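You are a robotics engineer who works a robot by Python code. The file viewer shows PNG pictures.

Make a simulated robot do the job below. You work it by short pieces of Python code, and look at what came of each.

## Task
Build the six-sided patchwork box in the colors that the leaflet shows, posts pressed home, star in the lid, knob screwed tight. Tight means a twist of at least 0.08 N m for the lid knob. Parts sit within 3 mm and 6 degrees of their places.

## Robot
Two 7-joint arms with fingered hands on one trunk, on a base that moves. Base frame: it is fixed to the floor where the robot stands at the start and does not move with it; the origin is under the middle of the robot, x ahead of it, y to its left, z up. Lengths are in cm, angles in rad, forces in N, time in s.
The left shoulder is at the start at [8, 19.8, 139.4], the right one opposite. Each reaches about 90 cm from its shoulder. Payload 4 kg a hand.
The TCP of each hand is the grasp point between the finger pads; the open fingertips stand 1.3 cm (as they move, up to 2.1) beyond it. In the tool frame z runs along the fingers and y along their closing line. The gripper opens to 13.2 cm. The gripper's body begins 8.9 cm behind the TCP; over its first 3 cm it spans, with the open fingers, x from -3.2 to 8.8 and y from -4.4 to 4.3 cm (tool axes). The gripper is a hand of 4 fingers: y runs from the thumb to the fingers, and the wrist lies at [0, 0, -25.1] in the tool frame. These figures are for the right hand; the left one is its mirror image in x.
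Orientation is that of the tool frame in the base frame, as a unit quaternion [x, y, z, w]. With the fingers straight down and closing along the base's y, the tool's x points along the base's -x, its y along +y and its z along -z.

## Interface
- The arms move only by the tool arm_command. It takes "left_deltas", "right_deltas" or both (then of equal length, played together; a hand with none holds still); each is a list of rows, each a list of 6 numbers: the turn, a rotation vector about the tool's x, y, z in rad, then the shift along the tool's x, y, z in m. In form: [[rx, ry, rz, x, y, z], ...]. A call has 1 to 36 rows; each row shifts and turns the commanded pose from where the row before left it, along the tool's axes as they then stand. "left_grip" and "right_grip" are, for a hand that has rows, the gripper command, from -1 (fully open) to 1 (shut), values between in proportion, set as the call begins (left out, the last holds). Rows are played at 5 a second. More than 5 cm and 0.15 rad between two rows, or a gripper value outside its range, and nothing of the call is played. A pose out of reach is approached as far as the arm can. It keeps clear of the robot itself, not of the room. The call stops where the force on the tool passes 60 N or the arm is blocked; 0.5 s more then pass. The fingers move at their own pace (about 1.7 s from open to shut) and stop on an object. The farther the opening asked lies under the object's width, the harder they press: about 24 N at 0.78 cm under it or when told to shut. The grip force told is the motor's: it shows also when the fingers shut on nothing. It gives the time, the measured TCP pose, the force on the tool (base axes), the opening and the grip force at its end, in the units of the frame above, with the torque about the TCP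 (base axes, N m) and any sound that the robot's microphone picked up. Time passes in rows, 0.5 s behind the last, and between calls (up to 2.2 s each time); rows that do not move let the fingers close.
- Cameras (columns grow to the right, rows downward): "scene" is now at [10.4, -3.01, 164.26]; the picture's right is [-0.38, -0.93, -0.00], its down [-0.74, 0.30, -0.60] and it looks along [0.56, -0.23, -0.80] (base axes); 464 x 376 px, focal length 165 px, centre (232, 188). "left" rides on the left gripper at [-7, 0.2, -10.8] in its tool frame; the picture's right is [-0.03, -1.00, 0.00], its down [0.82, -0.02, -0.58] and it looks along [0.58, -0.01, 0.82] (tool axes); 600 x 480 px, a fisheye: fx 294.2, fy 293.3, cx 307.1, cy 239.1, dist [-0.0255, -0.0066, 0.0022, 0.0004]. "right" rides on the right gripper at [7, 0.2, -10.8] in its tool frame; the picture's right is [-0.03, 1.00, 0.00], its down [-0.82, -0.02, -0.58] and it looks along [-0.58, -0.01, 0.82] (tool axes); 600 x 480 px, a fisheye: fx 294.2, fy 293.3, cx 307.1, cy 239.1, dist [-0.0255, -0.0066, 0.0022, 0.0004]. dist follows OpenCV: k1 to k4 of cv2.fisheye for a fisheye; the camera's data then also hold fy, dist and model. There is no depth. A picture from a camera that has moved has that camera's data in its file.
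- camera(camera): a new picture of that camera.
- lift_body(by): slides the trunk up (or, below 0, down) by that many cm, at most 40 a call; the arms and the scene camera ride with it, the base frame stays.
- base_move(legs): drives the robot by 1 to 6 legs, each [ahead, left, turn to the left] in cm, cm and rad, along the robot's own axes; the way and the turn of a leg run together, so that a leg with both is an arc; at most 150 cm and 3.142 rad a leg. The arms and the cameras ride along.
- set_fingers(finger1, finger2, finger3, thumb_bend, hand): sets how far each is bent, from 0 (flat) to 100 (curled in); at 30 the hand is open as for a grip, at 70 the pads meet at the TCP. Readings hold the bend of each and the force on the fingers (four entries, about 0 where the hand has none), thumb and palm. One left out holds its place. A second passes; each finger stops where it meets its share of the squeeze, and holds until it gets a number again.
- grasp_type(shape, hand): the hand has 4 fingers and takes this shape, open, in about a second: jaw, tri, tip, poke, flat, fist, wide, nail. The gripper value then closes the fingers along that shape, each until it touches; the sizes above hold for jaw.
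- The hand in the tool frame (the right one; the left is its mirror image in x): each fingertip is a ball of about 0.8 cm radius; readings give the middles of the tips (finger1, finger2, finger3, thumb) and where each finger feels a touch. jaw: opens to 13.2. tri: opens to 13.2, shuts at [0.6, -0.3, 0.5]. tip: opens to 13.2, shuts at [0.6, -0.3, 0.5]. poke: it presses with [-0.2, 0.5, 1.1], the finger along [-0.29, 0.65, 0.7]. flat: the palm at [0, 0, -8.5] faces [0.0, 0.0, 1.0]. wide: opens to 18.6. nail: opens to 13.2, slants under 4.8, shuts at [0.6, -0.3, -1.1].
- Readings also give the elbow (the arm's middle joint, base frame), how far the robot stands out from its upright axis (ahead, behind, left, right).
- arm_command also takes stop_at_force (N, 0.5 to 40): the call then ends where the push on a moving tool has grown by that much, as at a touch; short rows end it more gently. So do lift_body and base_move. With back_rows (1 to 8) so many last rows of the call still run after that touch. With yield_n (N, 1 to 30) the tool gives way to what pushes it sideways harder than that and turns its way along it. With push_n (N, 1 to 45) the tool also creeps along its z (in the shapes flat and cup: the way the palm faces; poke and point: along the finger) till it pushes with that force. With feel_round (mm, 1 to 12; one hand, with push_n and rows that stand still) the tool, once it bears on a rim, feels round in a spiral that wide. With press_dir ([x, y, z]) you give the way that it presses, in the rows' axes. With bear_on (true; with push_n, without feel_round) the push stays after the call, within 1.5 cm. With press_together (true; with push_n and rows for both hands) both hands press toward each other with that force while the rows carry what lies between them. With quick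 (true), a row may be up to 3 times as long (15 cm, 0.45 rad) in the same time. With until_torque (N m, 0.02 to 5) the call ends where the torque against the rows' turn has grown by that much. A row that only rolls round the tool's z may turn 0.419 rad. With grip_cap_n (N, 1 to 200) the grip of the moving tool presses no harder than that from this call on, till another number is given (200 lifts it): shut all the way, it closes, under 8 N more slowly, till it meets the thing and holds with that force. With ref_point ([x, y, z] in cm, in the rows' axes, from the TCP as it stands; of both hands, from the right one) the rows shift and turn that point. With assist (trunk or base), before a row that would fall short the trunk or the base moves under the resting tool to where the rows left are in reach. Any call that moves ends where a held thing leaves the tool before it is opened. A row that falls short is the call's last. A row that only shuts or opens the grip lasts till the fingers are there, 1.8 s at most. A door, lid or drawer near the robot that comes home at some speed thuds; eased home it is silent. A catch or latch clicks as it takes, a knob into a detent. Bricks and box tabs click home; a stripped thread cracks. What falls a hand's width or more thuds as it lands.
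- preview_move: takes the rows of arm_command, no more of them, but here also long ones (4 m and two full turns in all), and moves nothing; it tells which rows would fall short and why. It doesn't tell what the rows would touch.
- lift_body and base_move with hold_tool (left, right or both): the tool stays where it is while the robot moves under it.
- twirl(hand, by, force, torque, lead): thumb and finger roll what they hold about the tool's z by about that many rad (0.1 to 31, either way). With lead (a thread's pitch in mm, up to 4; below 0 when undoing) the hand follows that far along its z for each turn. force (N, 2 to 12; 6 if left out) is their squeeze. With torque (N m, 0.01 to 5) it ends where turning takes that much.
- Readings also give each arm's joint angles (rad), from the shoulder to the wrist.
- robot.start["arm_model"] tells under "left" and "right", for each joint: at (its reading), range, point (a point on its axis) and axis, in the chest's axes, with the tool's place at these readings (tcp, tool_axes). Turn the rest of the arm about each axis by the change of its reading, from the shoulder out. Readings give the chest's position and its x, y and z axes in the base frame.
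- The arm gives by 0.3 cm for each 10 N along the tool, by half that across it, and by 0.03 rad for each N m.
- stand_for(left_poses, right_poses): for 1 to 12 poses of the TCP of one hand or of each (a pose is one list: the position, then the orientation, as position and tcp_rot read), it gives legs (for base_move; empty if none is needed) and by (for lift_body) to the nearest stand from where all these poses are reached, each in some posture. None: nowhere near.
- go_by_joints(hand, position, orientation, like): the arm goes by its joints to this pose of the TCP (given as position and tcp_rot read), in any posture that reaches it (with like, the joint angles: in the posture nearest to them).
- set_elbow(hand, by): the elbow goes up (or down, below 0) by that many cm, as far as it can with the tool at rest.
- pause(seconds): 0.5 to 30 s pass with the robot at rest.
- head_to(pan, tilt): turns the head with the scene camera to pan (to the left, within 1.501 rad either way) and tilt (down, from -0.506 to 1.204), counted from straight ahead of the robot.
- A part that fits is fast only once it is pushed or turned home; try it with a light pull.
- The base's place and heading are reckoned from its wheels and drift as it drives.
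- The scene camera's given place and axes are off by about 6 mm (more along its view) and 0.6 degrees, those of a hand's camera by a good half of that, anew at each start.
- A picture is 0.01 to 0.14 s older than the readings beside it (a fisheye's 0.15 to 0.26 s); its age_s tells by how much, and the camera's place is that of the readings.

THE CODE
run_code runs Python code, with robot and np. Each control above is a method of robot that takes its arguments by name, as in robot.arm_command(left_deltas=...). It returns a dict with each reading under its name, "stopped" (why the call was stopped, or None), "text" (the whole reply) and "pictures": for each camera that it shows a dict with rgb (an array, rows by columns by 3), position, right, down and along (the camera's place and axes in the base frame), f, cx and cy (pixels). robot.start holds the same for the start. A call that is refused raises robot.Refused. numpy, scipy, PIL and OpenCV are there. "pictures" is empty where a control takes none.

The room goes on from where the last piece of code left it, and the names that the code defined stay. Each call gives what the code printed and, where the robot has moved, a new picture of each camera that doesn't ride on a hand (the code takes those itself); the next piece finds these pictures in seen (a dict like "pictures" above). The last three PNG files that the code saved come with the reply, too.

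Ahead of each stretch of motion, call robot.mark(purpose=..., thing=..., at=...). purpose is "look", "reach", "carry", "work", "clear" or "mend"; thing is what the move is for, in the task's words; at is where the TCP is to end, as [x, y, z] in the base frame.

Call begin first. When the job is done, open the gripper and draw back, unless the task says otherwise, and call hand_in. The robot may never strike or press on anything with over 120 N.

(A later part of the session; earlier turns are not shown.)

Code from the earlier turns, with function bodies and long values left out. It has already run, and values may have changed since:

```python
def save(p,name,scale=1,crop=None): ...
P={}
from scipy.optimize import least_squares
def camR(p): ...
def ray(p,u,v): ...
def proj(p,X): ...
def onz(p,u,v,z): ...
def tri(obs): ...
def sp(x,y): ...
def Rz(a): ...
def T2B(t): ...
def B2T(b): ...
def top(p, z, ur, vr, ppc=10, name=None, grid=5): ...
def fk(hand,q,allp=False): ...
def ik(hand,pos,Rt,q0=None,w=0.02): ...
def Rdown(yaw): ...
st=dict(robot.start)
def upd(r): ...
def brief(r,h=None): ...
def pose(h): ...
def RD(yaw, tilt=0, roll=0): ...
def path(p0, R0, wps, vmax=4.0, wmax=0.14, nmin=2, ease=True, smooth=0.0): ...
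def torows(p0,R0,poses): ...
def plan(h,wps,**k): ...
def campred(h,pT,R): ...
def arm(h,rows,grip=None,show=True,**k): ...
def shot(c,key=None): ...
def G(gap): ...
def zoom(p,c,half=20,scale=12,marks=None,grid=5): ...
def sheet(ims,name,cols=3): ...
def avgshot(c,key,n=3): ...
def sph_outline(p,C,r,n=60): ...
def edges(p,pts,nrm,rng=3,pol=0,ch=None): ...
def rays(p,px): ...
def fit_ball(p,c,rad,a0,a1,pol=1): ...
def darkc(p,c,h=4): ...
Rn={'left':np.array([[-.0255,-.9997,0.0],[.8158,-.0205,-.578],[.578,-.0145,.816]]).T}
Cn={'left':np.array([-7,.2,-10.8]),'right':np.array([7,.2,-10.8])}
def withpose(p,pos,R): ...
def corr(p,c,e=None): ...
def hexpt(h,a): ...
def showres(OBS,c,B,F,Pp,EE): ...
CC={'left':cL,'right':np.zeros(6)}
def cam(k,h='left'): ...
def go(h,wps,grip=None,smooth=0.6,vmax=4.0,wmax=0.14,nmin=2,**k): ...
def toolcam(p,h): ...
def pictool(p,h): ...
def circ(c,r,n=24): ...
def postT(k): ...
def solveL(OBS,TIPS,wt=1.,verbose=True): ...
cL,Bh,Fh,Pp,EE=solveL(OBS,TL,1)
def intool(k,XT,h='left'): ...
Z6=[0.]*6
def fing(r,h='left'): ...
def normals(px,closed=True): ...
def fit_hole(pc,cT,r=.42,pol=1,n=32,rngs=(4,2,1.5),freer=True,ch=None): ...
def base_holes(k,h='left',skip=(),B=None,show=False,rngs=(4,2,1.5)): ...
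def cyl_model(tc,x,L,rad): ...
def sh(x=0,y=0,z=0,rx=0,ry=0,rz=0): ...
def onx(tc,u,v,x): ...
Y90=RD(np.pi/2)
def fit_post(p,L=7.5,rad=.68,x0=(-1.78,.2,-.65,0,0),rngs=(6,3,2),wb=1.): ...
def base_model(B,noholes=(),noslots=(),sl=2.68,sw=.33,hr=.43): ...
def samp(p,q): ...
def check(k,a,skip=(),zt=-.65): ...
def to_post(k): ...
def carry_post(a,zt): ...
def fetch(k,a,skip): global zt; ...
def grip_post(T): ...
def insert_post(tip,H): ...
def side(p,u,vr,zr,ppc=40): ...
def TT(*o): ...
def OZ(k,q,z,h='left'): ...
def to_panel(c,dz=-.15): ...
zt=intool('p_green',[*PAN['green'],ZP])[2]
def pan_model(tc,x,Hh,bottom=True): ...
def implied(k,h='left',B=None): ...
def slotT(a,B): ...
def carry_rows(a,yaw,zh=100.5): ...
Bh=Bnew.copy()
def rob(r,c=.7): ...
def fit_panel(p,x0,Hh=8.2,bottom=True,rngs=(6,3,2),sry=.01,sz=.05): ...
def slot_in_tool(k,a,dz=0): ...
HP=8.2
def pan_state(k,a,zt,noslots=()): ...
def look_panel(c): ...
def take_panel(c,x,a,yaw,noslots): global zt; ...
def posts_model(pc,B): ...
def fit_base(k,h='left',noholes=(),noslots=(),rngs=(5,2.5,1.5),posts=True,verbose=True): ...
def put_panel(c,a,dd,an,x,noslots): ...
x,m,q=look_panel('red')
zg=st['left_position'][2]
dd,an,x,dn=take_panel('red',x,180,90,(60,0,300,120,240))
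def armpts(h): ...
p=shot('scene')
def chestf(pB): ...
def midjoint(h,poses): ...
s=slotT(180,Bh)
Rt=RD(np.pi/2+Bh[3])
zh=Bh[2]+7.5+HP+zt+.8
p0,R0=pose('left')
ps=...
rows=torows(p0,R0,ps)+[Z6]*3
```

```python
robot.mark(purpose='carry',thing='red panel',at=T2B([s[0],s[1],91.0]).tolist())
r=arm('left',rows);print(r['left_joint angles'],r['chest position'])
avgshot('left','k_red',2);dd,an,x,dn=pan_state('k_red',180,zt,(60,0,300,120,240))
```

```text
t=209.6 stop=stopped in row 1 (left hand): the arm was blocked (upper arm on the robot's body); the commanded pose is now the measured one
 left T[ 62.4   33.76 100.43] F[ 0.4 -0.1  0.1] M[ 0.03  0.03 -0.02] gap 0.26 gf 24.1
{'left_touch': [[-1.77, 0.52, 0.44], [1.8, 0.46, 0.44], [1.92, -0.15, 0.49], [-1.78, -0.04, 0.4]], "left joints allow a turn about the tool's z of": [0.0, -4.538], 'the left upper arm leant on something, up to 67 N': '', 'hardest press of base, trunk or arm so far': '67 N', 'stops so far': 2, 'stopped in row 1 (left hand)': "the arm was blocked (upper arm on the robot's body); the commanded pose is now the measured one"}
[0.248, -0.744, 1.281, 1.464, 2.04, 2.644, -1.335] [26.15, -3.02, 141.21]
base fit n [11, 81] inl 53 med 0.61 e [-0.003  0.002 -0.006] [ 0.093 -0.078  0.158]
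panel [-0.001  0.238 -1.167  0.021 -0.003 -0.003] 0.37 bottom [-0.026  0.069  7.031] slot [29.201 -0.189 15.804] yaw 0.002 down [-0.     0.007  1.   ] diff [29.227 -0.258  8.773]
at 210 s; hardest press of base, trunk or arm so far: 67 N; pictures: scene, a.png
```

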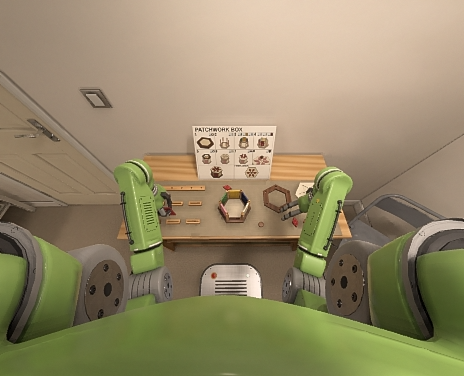

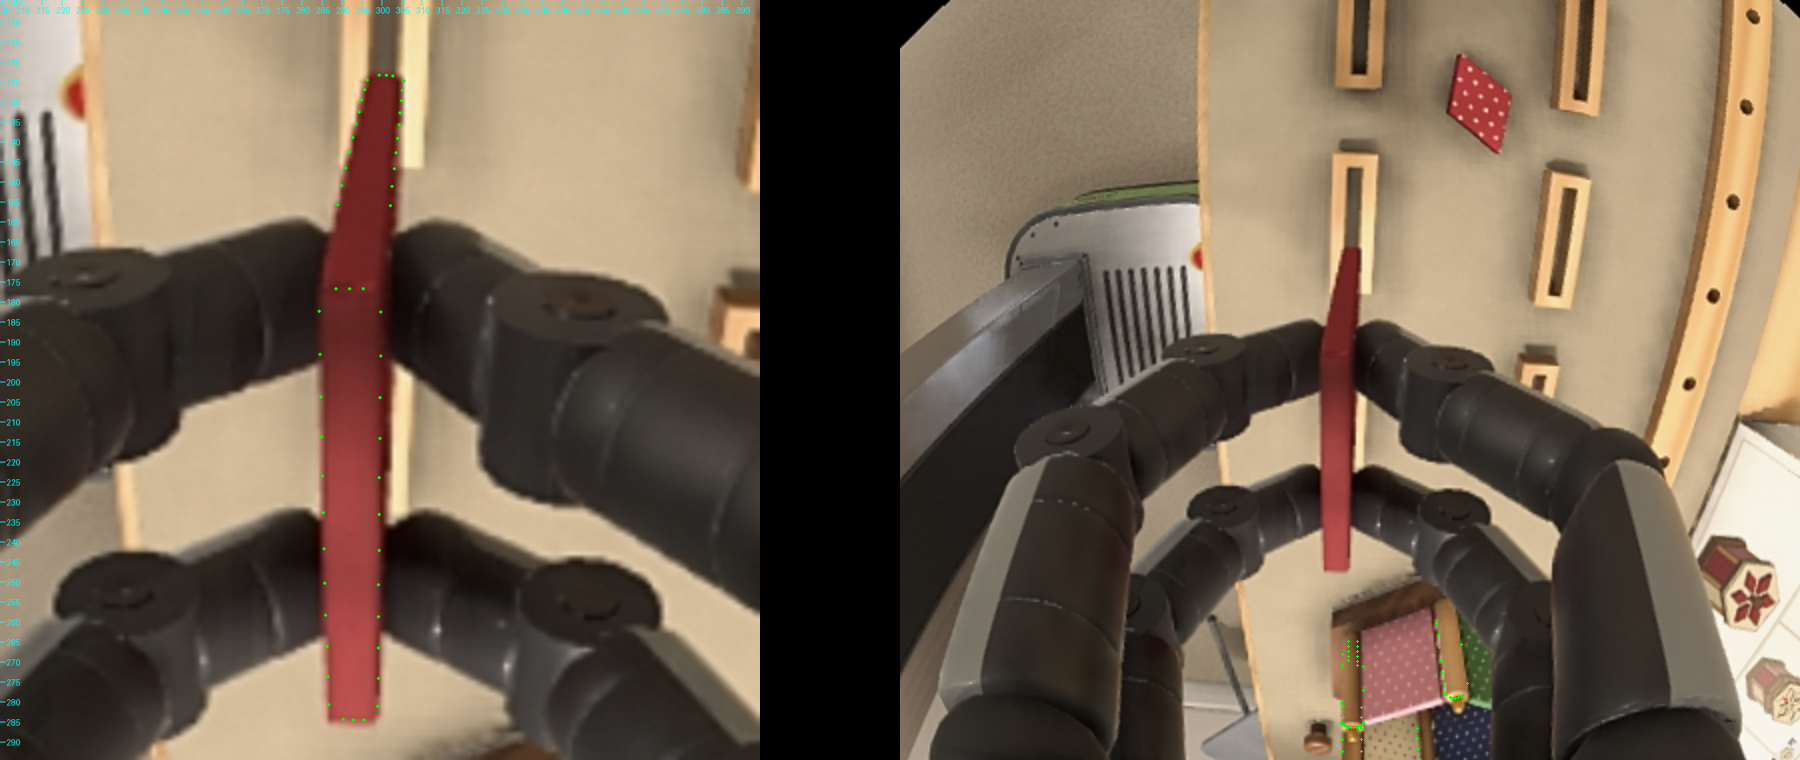

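```python
robot.mark(purpose='mend',thing='left arm off the trunk',at=st['left_position'])
r=upd(robot.set_elbow(hand='left',by=-3));print(r['text'])
```

```text
time_s: 210.2
left_position: [70.54, 7.49, 100.41]
left_tcp_rot: [-0.557, 0.83, -0.003, 0.003]
left_contact_force: [-0.3, -0.6, 0.1]
left_torque: [0.01, 0.01, 0.0]
left_finger_gap: 0.26
left_finger_force: 23.8
left_shape: tri
left_bend: [70.0, 70.0, 71.0, 71.0]
left_finger forces: [21.6, 21.2, 21.2, 0.1, 22.0, 0.0]
left_fingertips: [[-1.8, 1.07, 0.46], [1.81, 1.03, 0.43], [1.75, -0.65, 0.37], [-1.77, -0.6, 0.48]]
left_touch: [[-1.79, 0.54, 0.41], [1.77, 0.53, 0.39], [1.79, -0.06, 0.34], [-1.83, -0.19, 0.35]]
left_joint angles: [0.248, -0.733, 1.267, 1.478, 2.009, 2.681, -1.367]
left_elbow: [41.59, 12.01, 115.78]
right_position: [46.39, -44.12, 98.65]
right_tcp_rot: [0.199, 0.98, 0.001, 0.0]
right_contact_force: [-0.1, 0.3, -0.5]
right_torque: [-0.02, -0.06, -0.02]
right_finger_gap: 13.19
right_finger_force: 0.0
right_shape: jaw
right_bend: [30.0, 30.0, 30.0, 30.0]
right_finger forces: [0.0, 0.1, 0.1, 0.0, 0.1, 0.0]
right_fingertips: [[1.83, 7.39, 0.53], [-1.78, 7.38, 0.48], [-1.8, -7.46, 0.48], [1.84, -7.38, 0.51]]
right_joint angles: [0.361, -0.637, 1.033, 1.644, 1.915, 2.786, -0.016]
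right_elbow: [25.46, -24.33, 113.18]
the left upper arm leant on something, up to 56 N
trunk travel left (down, up): [-82.1, 1.9]
robot x, y, heading: [25.81, -2.62, -0.399]
stands out: [42.1, 27.5, 36.5, 38.1]
chest position: [26.14, -3.0, 140.88]
chest axes: [[0.9208, -0.3899, -0.001], [0.3899, 0.9208, 0.0], [0.0009, -0.0004, 1.0]]
head pan, tilt: [0.0, 1.051]
hardest press of base, trunk or arm so far: 67 N
stops so far: 2
at 210 s; hardest press of base, trunk or arm so far: 67 N; pictures: scene
```

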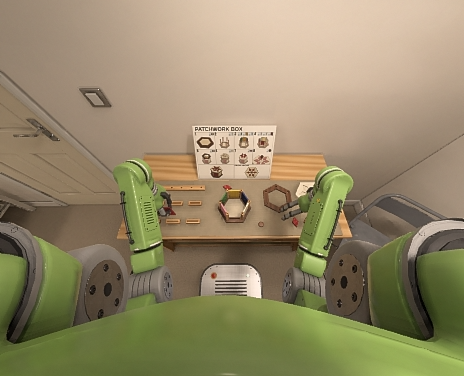

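```python
r=upd(robot.pause(seconds=.5));print([l for l in r['text'].split('\n') if 'lean' in l or 'joint' in l or 'chest pos' in l or 'elbow' in l])
rows=plan('left',[([68,32,99],Y90)],vmax=2);print(robot.preview_move(left_deltas=rows)['text'])
```

```text
['left_joint angles: [0.248, -0.731, 1.267, 1.478, 2.009, 2.681, -1.367]', 'left_elbow: [41.75, 11.97, 115.86]', 'right_joint angles: [0.361, -0.637, 1.033, 1.644, 1.916, 2.786, -0.016]', 'right_elbow: [25.46, -24.33, 113.18]', 'chest position: [26.14, -3.01, 140.89]']
every row is in reach
left fingertips at the last pose, as now bent (base frame): [[74.8, 5.7, 98.6], [73.5, 2.4, 98.6], [75.0, 1.8, 98.6], [76.3, 5.1, 98.6]]
at 211 s; hardest press of base, trunk or arm so far: 67 N; pictures: scene
```

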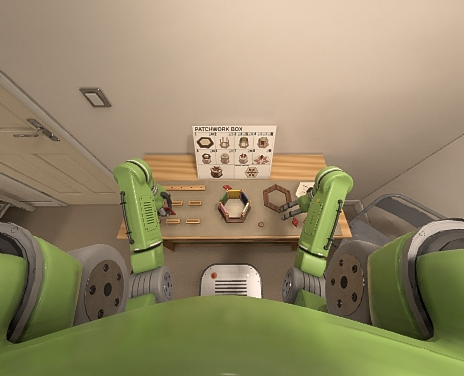

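```python
p0,R0=pose('left')
ps=path(p0,R0,[(T2B(a),Rt) for a in([69,33,98.8],[71,22,100.8],[69,15,101.8],[s[0]+.5,s[1]+1.5,102],[s[0],s[1],101.6],[s[0],s[1],zh])],vmax=3.3,smooth=.5)
rows=torows(p0,R0,ps)+[Z6]*3;print(np.array([B2T(a) for a,b in ps]).round(1))
assert 'every row' in robot.preview_move(left_deltas=rows)['text']
robot.mark(purpose='carry',thing='red panel',at=T2B([s[0],s[1],91.0]).tolist())
r=arm('left',rows);print(r['left_joint angles'],r['chest position'])
avgshot('left','k_red',2);dd,an,x,dn=pan_state('k_red',180,zt,(60,0,300,120,240))
```

```text
[[ 63.6  33.6 100.1]
 [ 66.1  33.3  99.5]
 [ 68.6  32.3  99.1]
 [ 69.6  29.6  99.4]
 [ 70.2  26.6 100. ]
 [ 70.7  23.4 100.5]
 [ 70.5  20.4 101. ]
 [ 69.7  17.4 101.5]
 [ 68.5  14.4 101.8]
 [ 66.9  11.7 101.9]
 [ 65.2   8.9 101.9]
 [ 63.7   6.3 101.8]
 [ 63.    4.9 100.9]
 [ 62.9   4.5 100.3]]
t=214.2 stop=None
 left T[ 62.96   4.59 100.17] F[-1.1 -0.2 -0.1] M[0.01 0.   0.01] gap 0.26 gf 23.9
{'left_mean force': [0.29, -0.46, -0.33], 'left_touch': [[-1.79, 0.56, 0.41], [1.78, 0.47, 0.39], [1.84, -0.03, 0.39], [-1.76, -0.12, 0.45]], 'right_mean force': [-0.06, 0.15, -0.19], "left joints allow a turn about the tool's z of": [2.793, -3.665], 'hardest press of base, trunk or arm so far': '67 N', 'stops so far': 2}
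[-0.637, -0.316, 1.014, 1.358, 1.855, 2.852, -0.637] [26.18, -3.21, 140.92]
base fit n [8, 62] inl 54 med 0.32 e [-0.    -0.001  0.   ] [ 0.073 -0.016  0.027]
panel [-0.026  0.221 -1.163  0.016 -0.001 -0.004] 0.38 bottom [-0.034  0.088  7.036] slot [ 0.048  0.138 15.388] yaw 0.009 down [ 0.002 -0.003  1.   ] diff [0.082 0.05  8.352]
at 214 s; hardest press of base, trunk or arm so far: 67 N; pictures: scene, a.png
```

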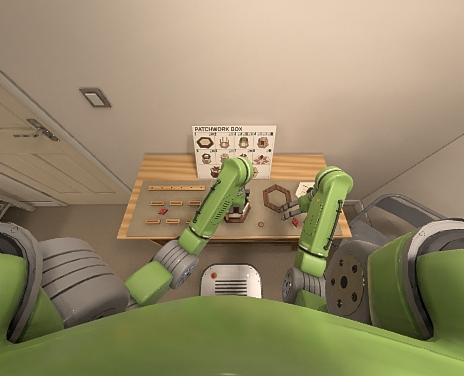

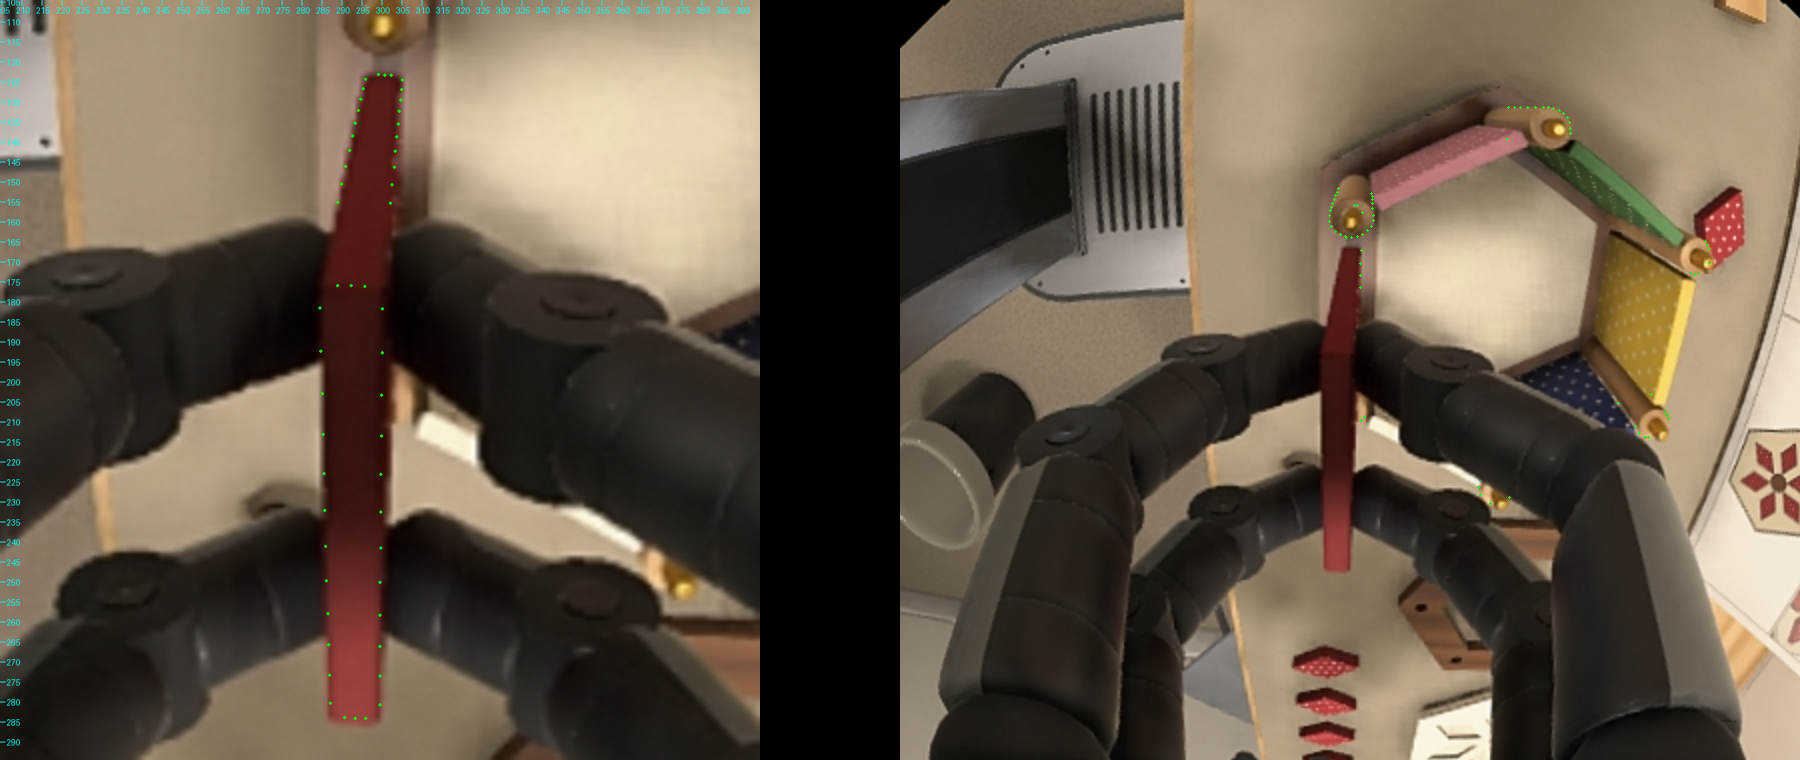

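```python
ok=put_panel('red',180,dd,an,x,(60,0,300,120,240,180));print(ok,st['left_position'][2]-zg)
p=avgshot('right','right2',3);save(p,'r.png',2)
```

```text
base fit n [65] inl 50 med 0.37 e [-0.001  0.001 -0.002] [-0.101  0.065  0.069]
low diff [-0.051 -0.123  0.54 ] -0.001
t=221.3 stop=stopped in row 11 (left hand): the force on the tool changed by as much as was asked; the commanded pose now lies on the row's line, as far along as the tool got
 left T[63.14  4.46 91.04] F[ 0.8 -0.2  2.5] M[-0.03  0.01 -0.01] gap 0.26 gf 24.3
{'left_touch': [[-1.77, 0.44, 0.36], [1.76, 0.42, 0.43], [1.78, -0.14, 0.36], [-1.79, -0.16, 0.36]], "left joints allow a turn about the tool's z of": [2.967, -3.316], 'hardest press of base, trunk or arm so far': '67 N', 'stops so far': 2, 'stopped in row 11 (left hand)': "the force on the tool changed by as much as was asked; the commanded pose now lies on the row's line, as far along as the tool got"}
travel 1.48 want 1.54
base fit n [53] inl 41 med 0.24 e [ 0.    -0.    -0.001] [-0.115  0.026  0.017]
slot [0.007 0.183 6.05 ] bottom [-0.034  0.088  7.036]
True 0.8200000000000074
at 221 s; hardest press of base, trunk or arm so far: 67 N; pictures: scene, l.png, r.png
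```

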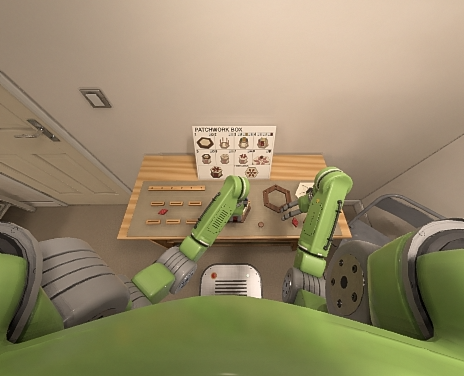

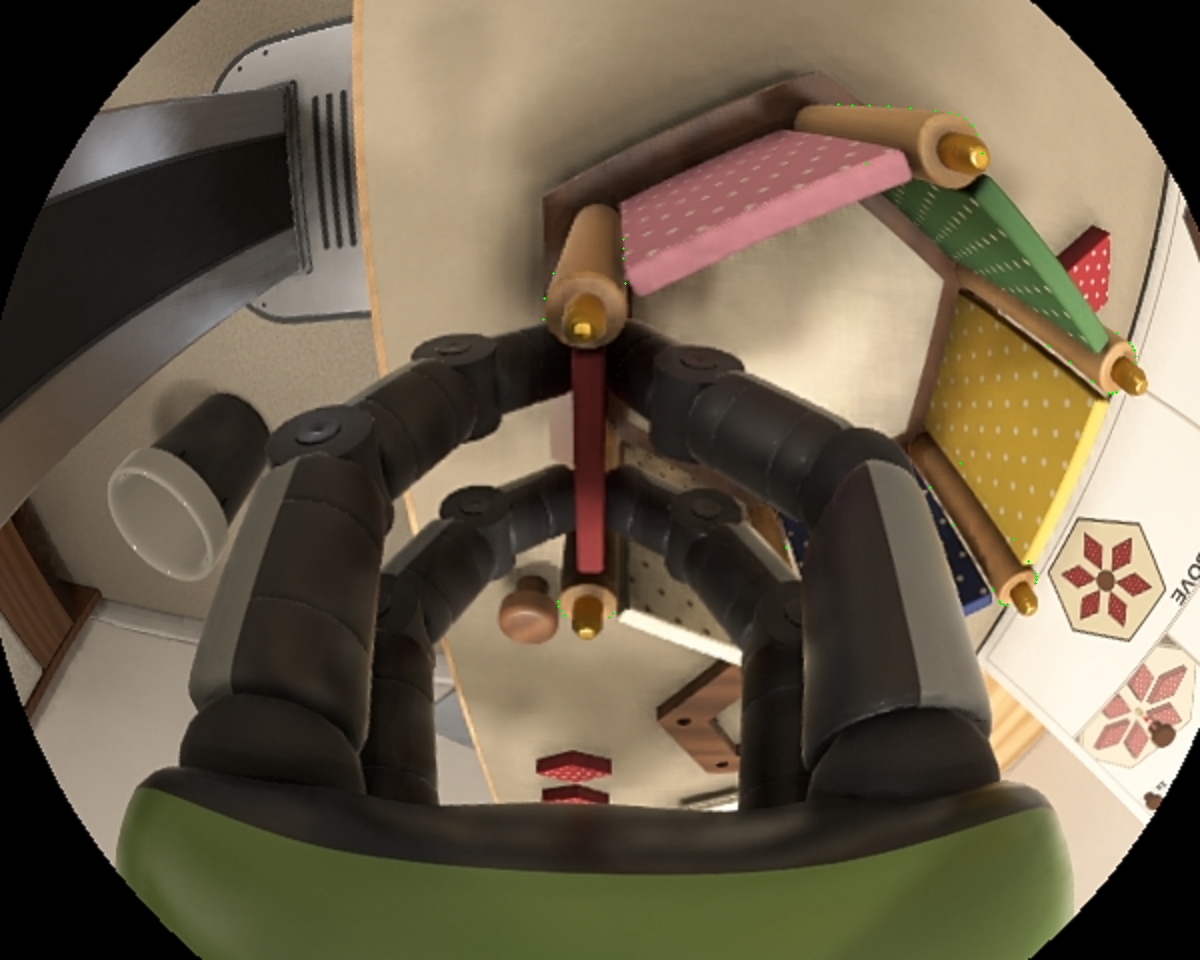

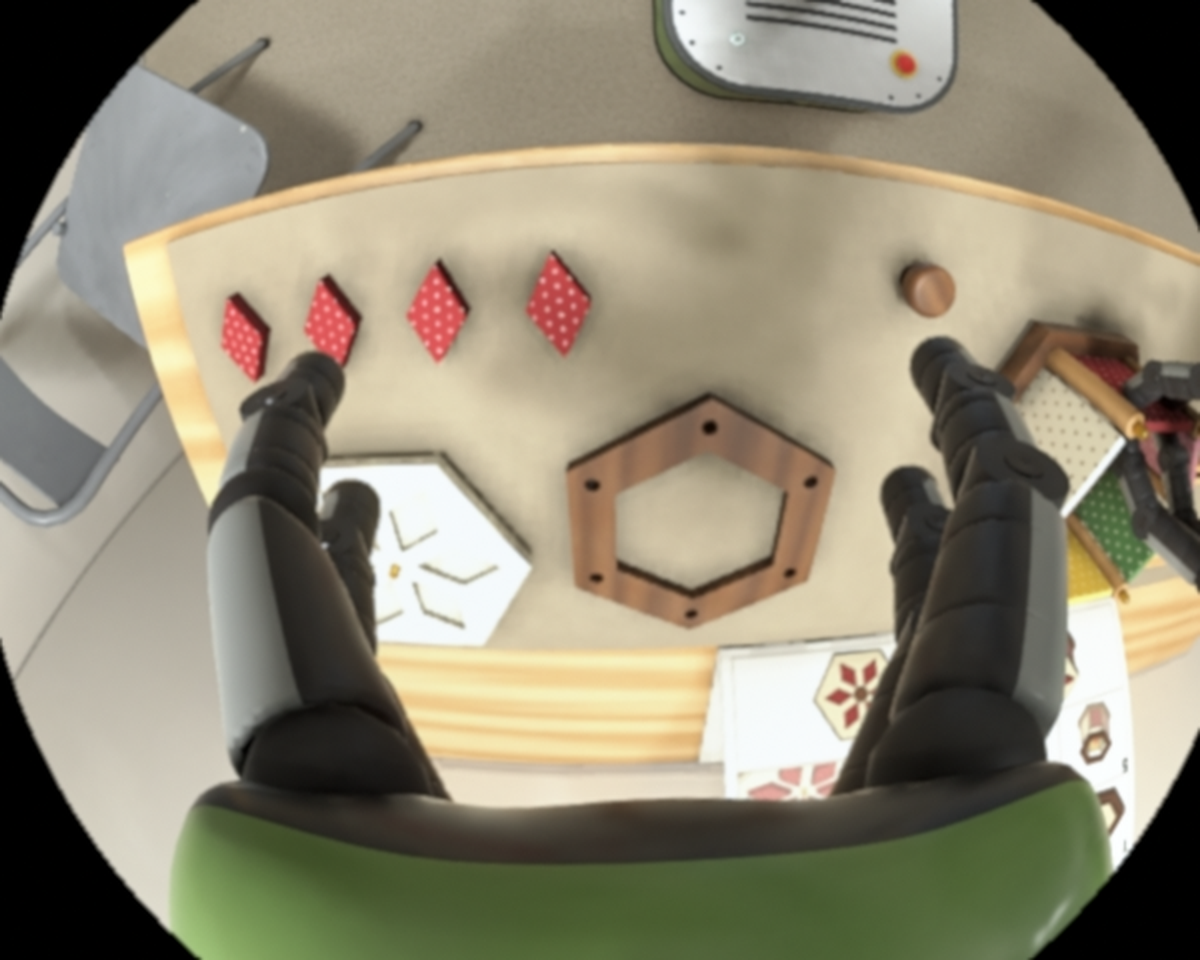

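```python
a=top(cam('n_yellow'),Fh[2],(64,86),(-30,-8),35,None,1);b=top(cam('k_blue'),Fh[2],(64,86),(-30,-8),35,None,1)
sheet([a,b],'a.png',2)
sheet([zoom(P['h2'],(306,385),55,8),zoom(P['n_blue'],(555,287),50,8),zoom(P['k_yellow'],(310,365),55,8),zoom(P['h1'],(335,365),45,9)],'b.png',2)
p=P['right2']
sheet([zoom(p,(158,190),24,7),zoom(p,(175,255),24,7),zoom(p,(455,248),24,7),zoom(p,(470,183),24,7),zoom(p,(215,275),56,7),zoom(p,(463,144),20,10)],'c.png',3)
```

```text
at 221 s; hardest press of base, trunk or arm so far: 67 N; pictures: a.png, b.png
```

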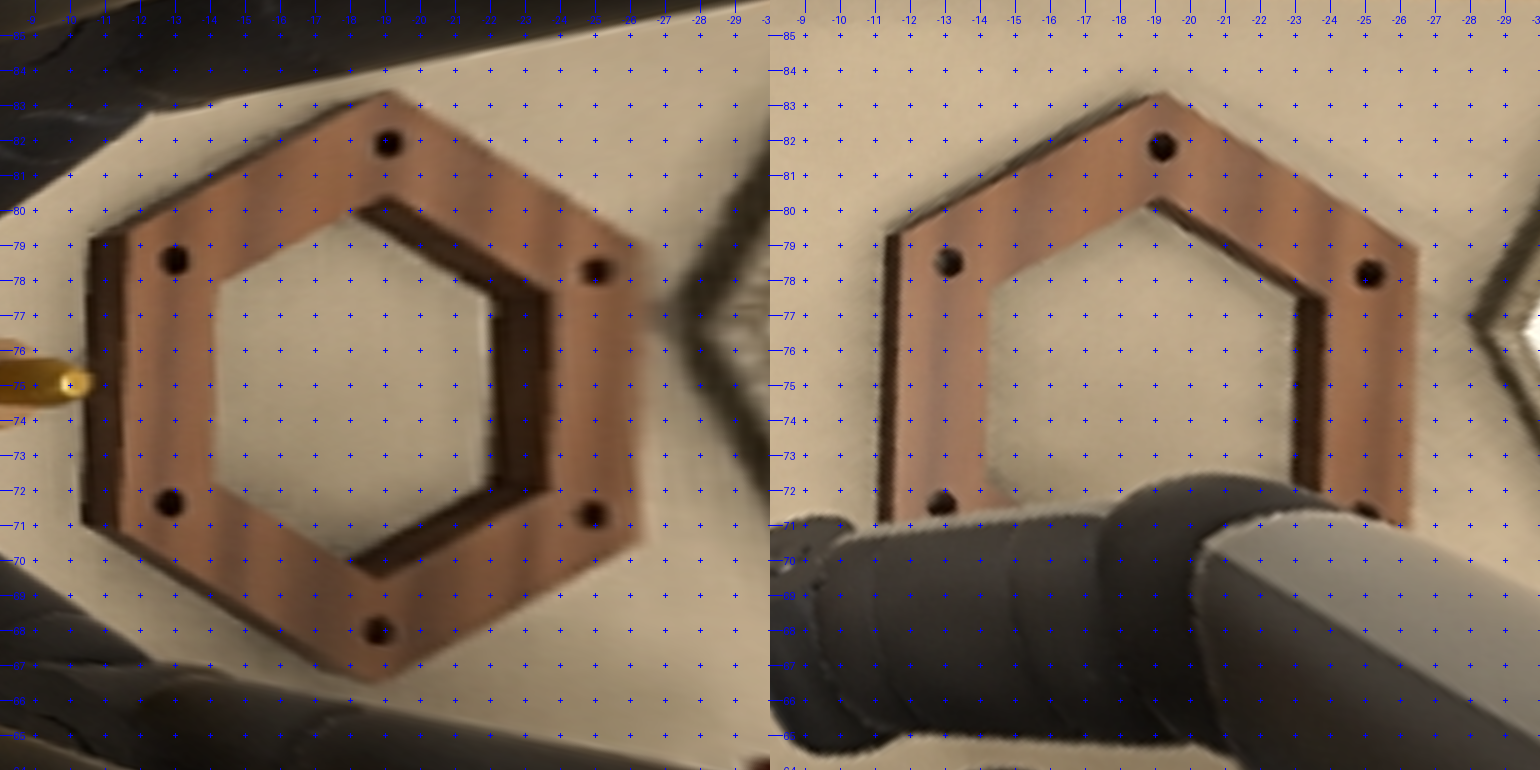

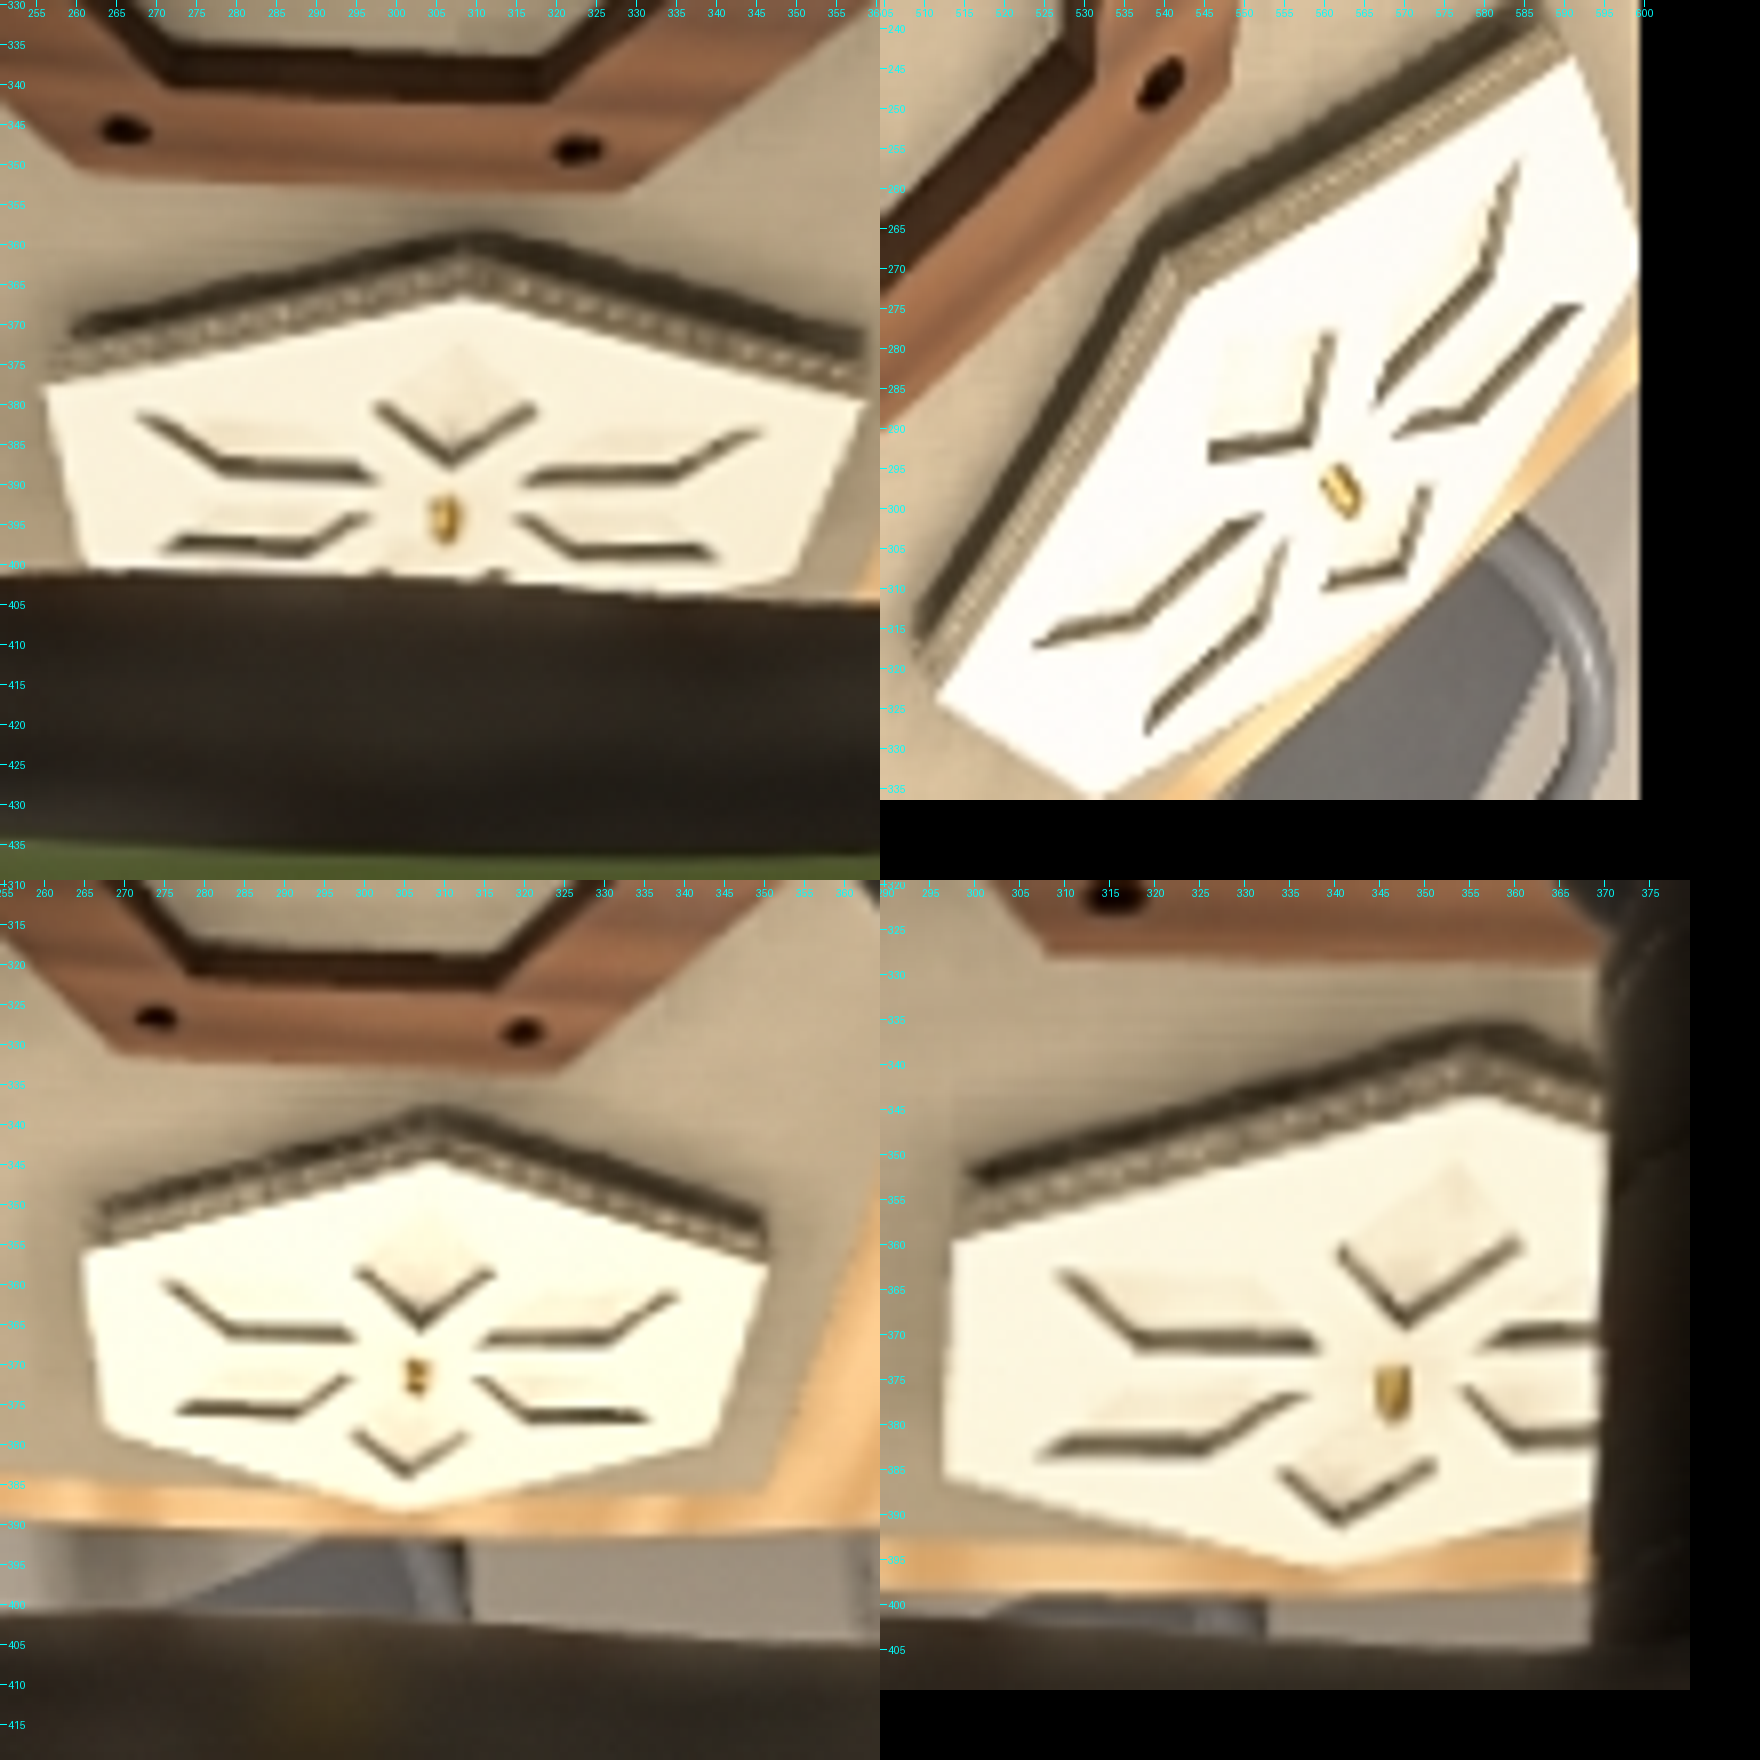

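```python
p=P['right2'];TR=[];ims=[]
toR=np.array([[1.8,-7.4,.5],[-1.8,-7.4,.5],[-1.8,7.4,.5],[1.8,7.4,.5]])
for q,c,rad,a in [(toR[0],(156,191),15,(-140,20)),(toR[1],(175,254),14,(-130,20)),(toR[2],(455,247),14,(160,320)),(toR[3],(471,184),15,(160,315))]:
    x,e,m=fit_ball(p,c,rad,*a);print(x,round(m,2),x[2]*np.linalg.norm(q-[7,.2,-10.8]),proj(withpose(p,Cn['right'],Rn['right']),q));TR.append((q,x));ims.append(zoom(p,c,24,7,e))
pc=cam('right2','right')
FH={}
for a,c in zip([180,120,60,0,300,240],[(354.5,213.3),(405,240.7),(394.7,286.3),(345.3,306.7),(297.7,288.7),(296,242.3)]):
    FH[a]=darkc(p,c,5);print(a,FH[a],proj(pc,T2B(hexpt(Fh,a))))
sheet(ims,'a.png',4);zoom(p,(215,275),56,8).save('b.png')
```

```text
[155.59  192.442   0.054] 0.14 0.7930383847913205 [149.56  194.222]
[175.096 254.371   0.049] 0.21 0.7945928196092586 [168.951 254.101]
[454.525 247.685   0.05 ] 0.12 0.8004061713656674 [447.825 248.508]
[470.364 184.298   0.053] 0.07 0.7622638720899738 [464.091 187.016]
180 [354.444 213.321] [353.631 214.433]
120 [405.12 240.63] [404.045 241.752]
60 [394.506 286.034] [393.416 286.699]
0 [345.271 306.547] [344.08  306.994]
300 [297.577 288.536] [296.935 288.949]
240 [295.715 242.229] [294.954 242.786]
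at 221 s; hardest press of base, trunk or arm so far: 67 N; pictures: a.png, b.png
```

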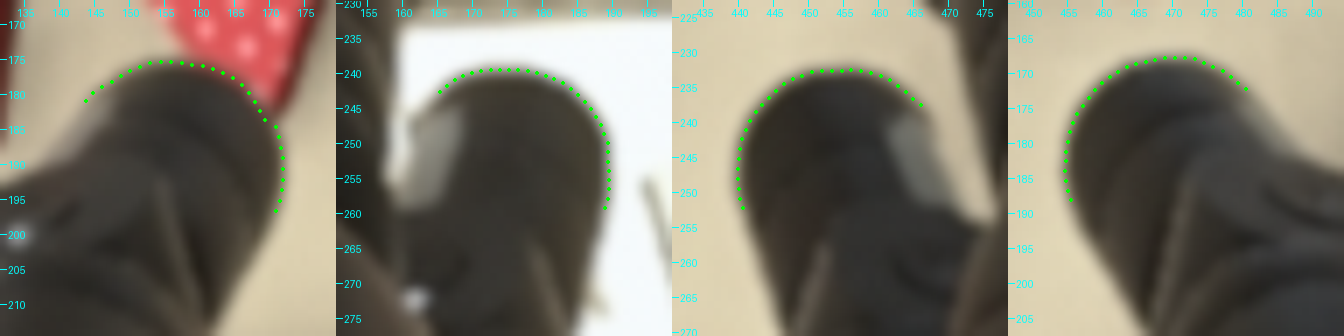

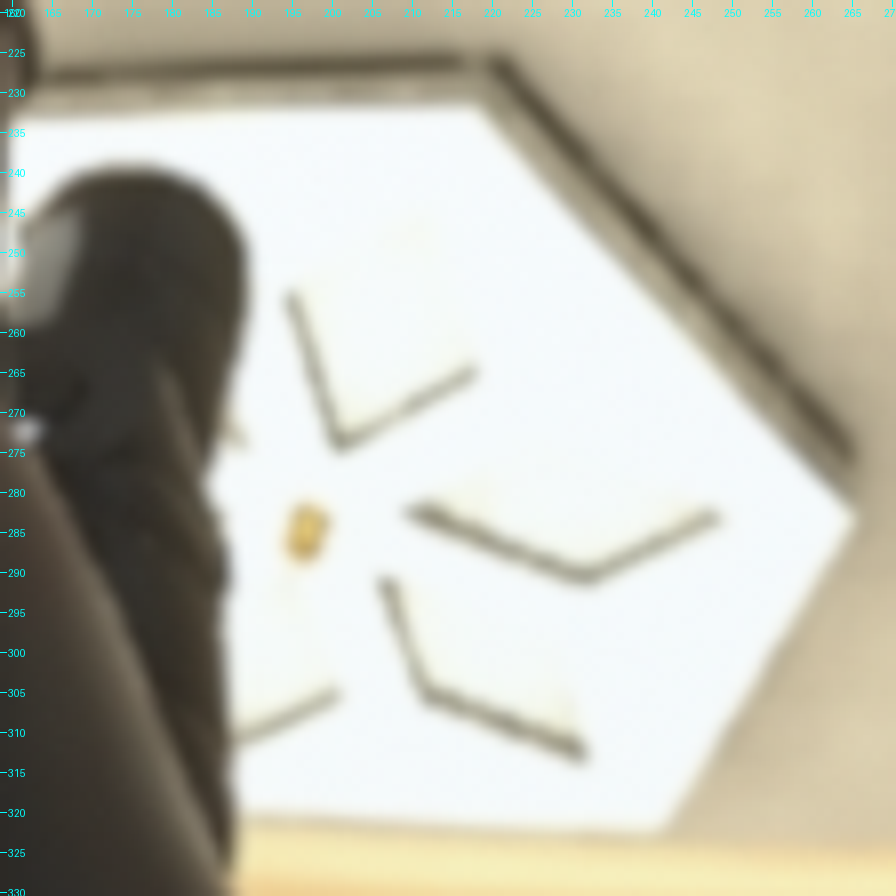

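```python
FH1={a:darkc(P['right1'],c,5) for a,c in FH.items()}
OBR=[('right2',hexpt(Fh,a),c,.4) for a,c in FH.items()]+[('right1',hexpt(Fh,a),c,.4) for a,c in FH1.items()]
def solveR(OBR,TR):
    keys=sorted({o[0] for o in OBR})
    def f(x):
        c=x[:6];E=x[6:].reshape(-1,6);cams={k:corr(P[k],c,E[i]) for i,k in enumerate(keys)};res=[]
        for k,X,px,s in OBR: res+=list((proj(cams[k],T2B(X))-px)/s)
        tc=corr(withpose(P['right'],Cn['right'],Rn['right']),c)
        for q,t in TR: res+=list((proj(tc,q)-t[:2])/1.2)
        return np.r_[res,c[:3]/.008,c[3:]/.4,(E/[.002,.002,.003,.12,.12,.1]).ravel()]
    s=least_squares(f,np.zeros(6+6*len(keys)));sd=np.sqrt(np.diag(np.linalg.inv(s.jac.T@s.jac)))
    print(s.x[:6].round(4),sd[:6].round(4),Rn['right']@s.x[3:6],'rms',np.sqrt(np.mean(s.fun[:2*len(OBR)]**2)).round(2),s.fun[2*len(OBR):2*len(OBR)+2*len(TR)].round(1))
    CC['right']=s.x[:6]
    for i,k in enumerate(keys): EE[k]=s.x[6+6*i:12+6*i];print(k,EE[k].round(3))
solveR(OBR,TR)
def C(k): return cam(k,'right' if np.allclose(P[k].get('hand',0),1) or k.startswith('r') else 'left')
LO=[('k_yellow',90,(308.7,344.5)),('k_yellow',150,(264.5,356.2)),('k_yellow',30,(350.5,357.8)),('k_yellow',210,(267.5,377.8)),('k_yellow',330,(343.3,379.8)),('k_yellow',270,(304.8,388.2)),('h2',90,(308.5,366.5)),('h2',150,(256,377.8)),('h2',30,(358.7,379.8)),('right2',90,(266,283)),('right2',150,(218.3,231.5)),('right2',30,(241.5,322.7)),('n_blue',90,(543.2,273.6)),('n_blue',30,(591.3,243.8)),('n_blue',150,(511.5,323.8))]
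s=least_squares(lambda x:np.concatenate([proj(C(k),T2B(hexpt(x,a)))-q for k,a,q in LO]),[76.5,-37.5,84.7,0,8.6]);Lh=s.x;print('lid',Lh,'apothem',Lh[4]*.866,s.fun.round(1))
a=top(C('right2'),Lh[2],(66,87),(-48,-27),36,None,1);b=top(C('k_yellow'),Lh[2],(66,87),(-48,-27),36,None,1);sheet([a,b],'a.png',2)
v=hexpt(Lh,90)
for z in np.arange(82.8,85,.2): print(round(z,1),proj(C('h2'),T2B([v[0],v[1],z])),proj(C('h2'),T2B([Lh[0],Lh[1],z+1.4])))
```

```text
[ 0.002  0.004  0.005 -0.417  0.092  0.075] [0.003 0.004 0.002 0.08  0.056 0.055] [-0.108 -0.42   0.008] rms 0.33 [-0.6  0.3 -0.9 -0.5 -0.4 -0.9  0.1  0.8]
right1 [ 0.001 -0.001  0.001  0.112  0.138 -0.008]
right2 [ 0.001 -0.     0.001  0.118  0.125 -0.011]
lid [ 76.505 -37.475  84.583  -0.018   8.613] apothem 7.458431165107689 [ 0.9 -0.6  0.5 -0.8  0.6 -0.5  0.5 -0.6  0.6 -1.1  0.4 -0.7  0.4  0.3 -0.7  0.4 -0.1  0.4 -0.3  0.8 -0.2  0.4 -0.5 -0.  -0.3  0.6 -0.5  0.7 -1.5  0.8]
82.8 [308.87  355.645] [305.983 390.218]
83.0 [308.877 356.868] [305.982 391.318]
83.2 [308.884 358.098] [305.981 392.423]
83.4 [308.892 359.333] [305.981 393.53 ]
83.6 [308.899 360.573] [305.98  394.641]
83.8 [308.907 361.82 ] [305.979 395.756]
84.0 [308.915 363.073] [305.978 396.874]
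84.2 [308.922 364.332] [305.978 397.995]
84.4 [308.93  365.596] [305.977 399.119]
84.6 [308.937 366.866] [305.976 400.247]
84.8 [308.945 368.142] [305.975 401.377]
85.0 [308.953 369.424] [305.975 402.511]
at 221 s; hardest press of base, trunk or arm so far: 67 N; pictures: a.png
```

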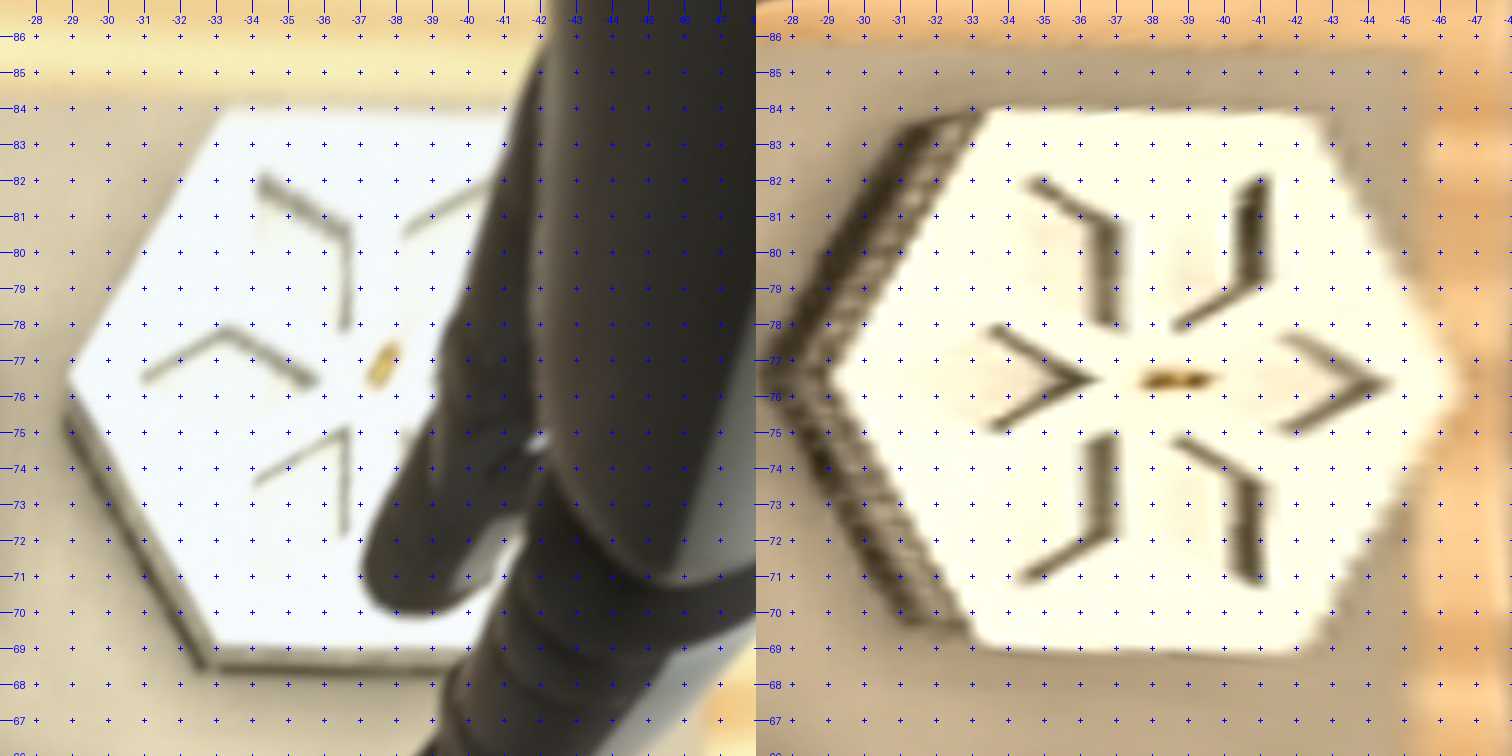

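```python
def rhomb(d): # u,v,ztop,ang,a,b
    e=np.array([np.cos(d[3]),np.sin(d[3]),0]);f=np.array([-np.sin(d[3]),np.cos(d[3]),0]);c=np.array(d[:3])
    return np.array([c+d[4]*e,c+d[5]*f,c-d[4]*e,c-d[5]*f])
ims=[top(C(k),83.8,(78,87),(4,13),42,None,1) for k in('n_yellow','i6','h4','pre1')]
ims+=[top(C(k),83.8,(63.5,72.5),(38,47),42,None,1) for k in('g3','p_cream','left1','g4')]
sheet(ims,'a.png',4)
sheet([top(C('right2'),83.8,(56,66),(-47,-22),36,None,1),top(C('n_cream'),83.8,(56,66),(-47,-22),36,None,1)],'b.png',1)
sheet([zoom(P['n_yellow'],(414,114),40,9),zoom(P['n_red'],(264,304),25,14)],'c.png',2)
```

```text
at 221 s; hardest press of base, trunk or arm so far: 67 N; pictures: a.png, b.png, c.png
```

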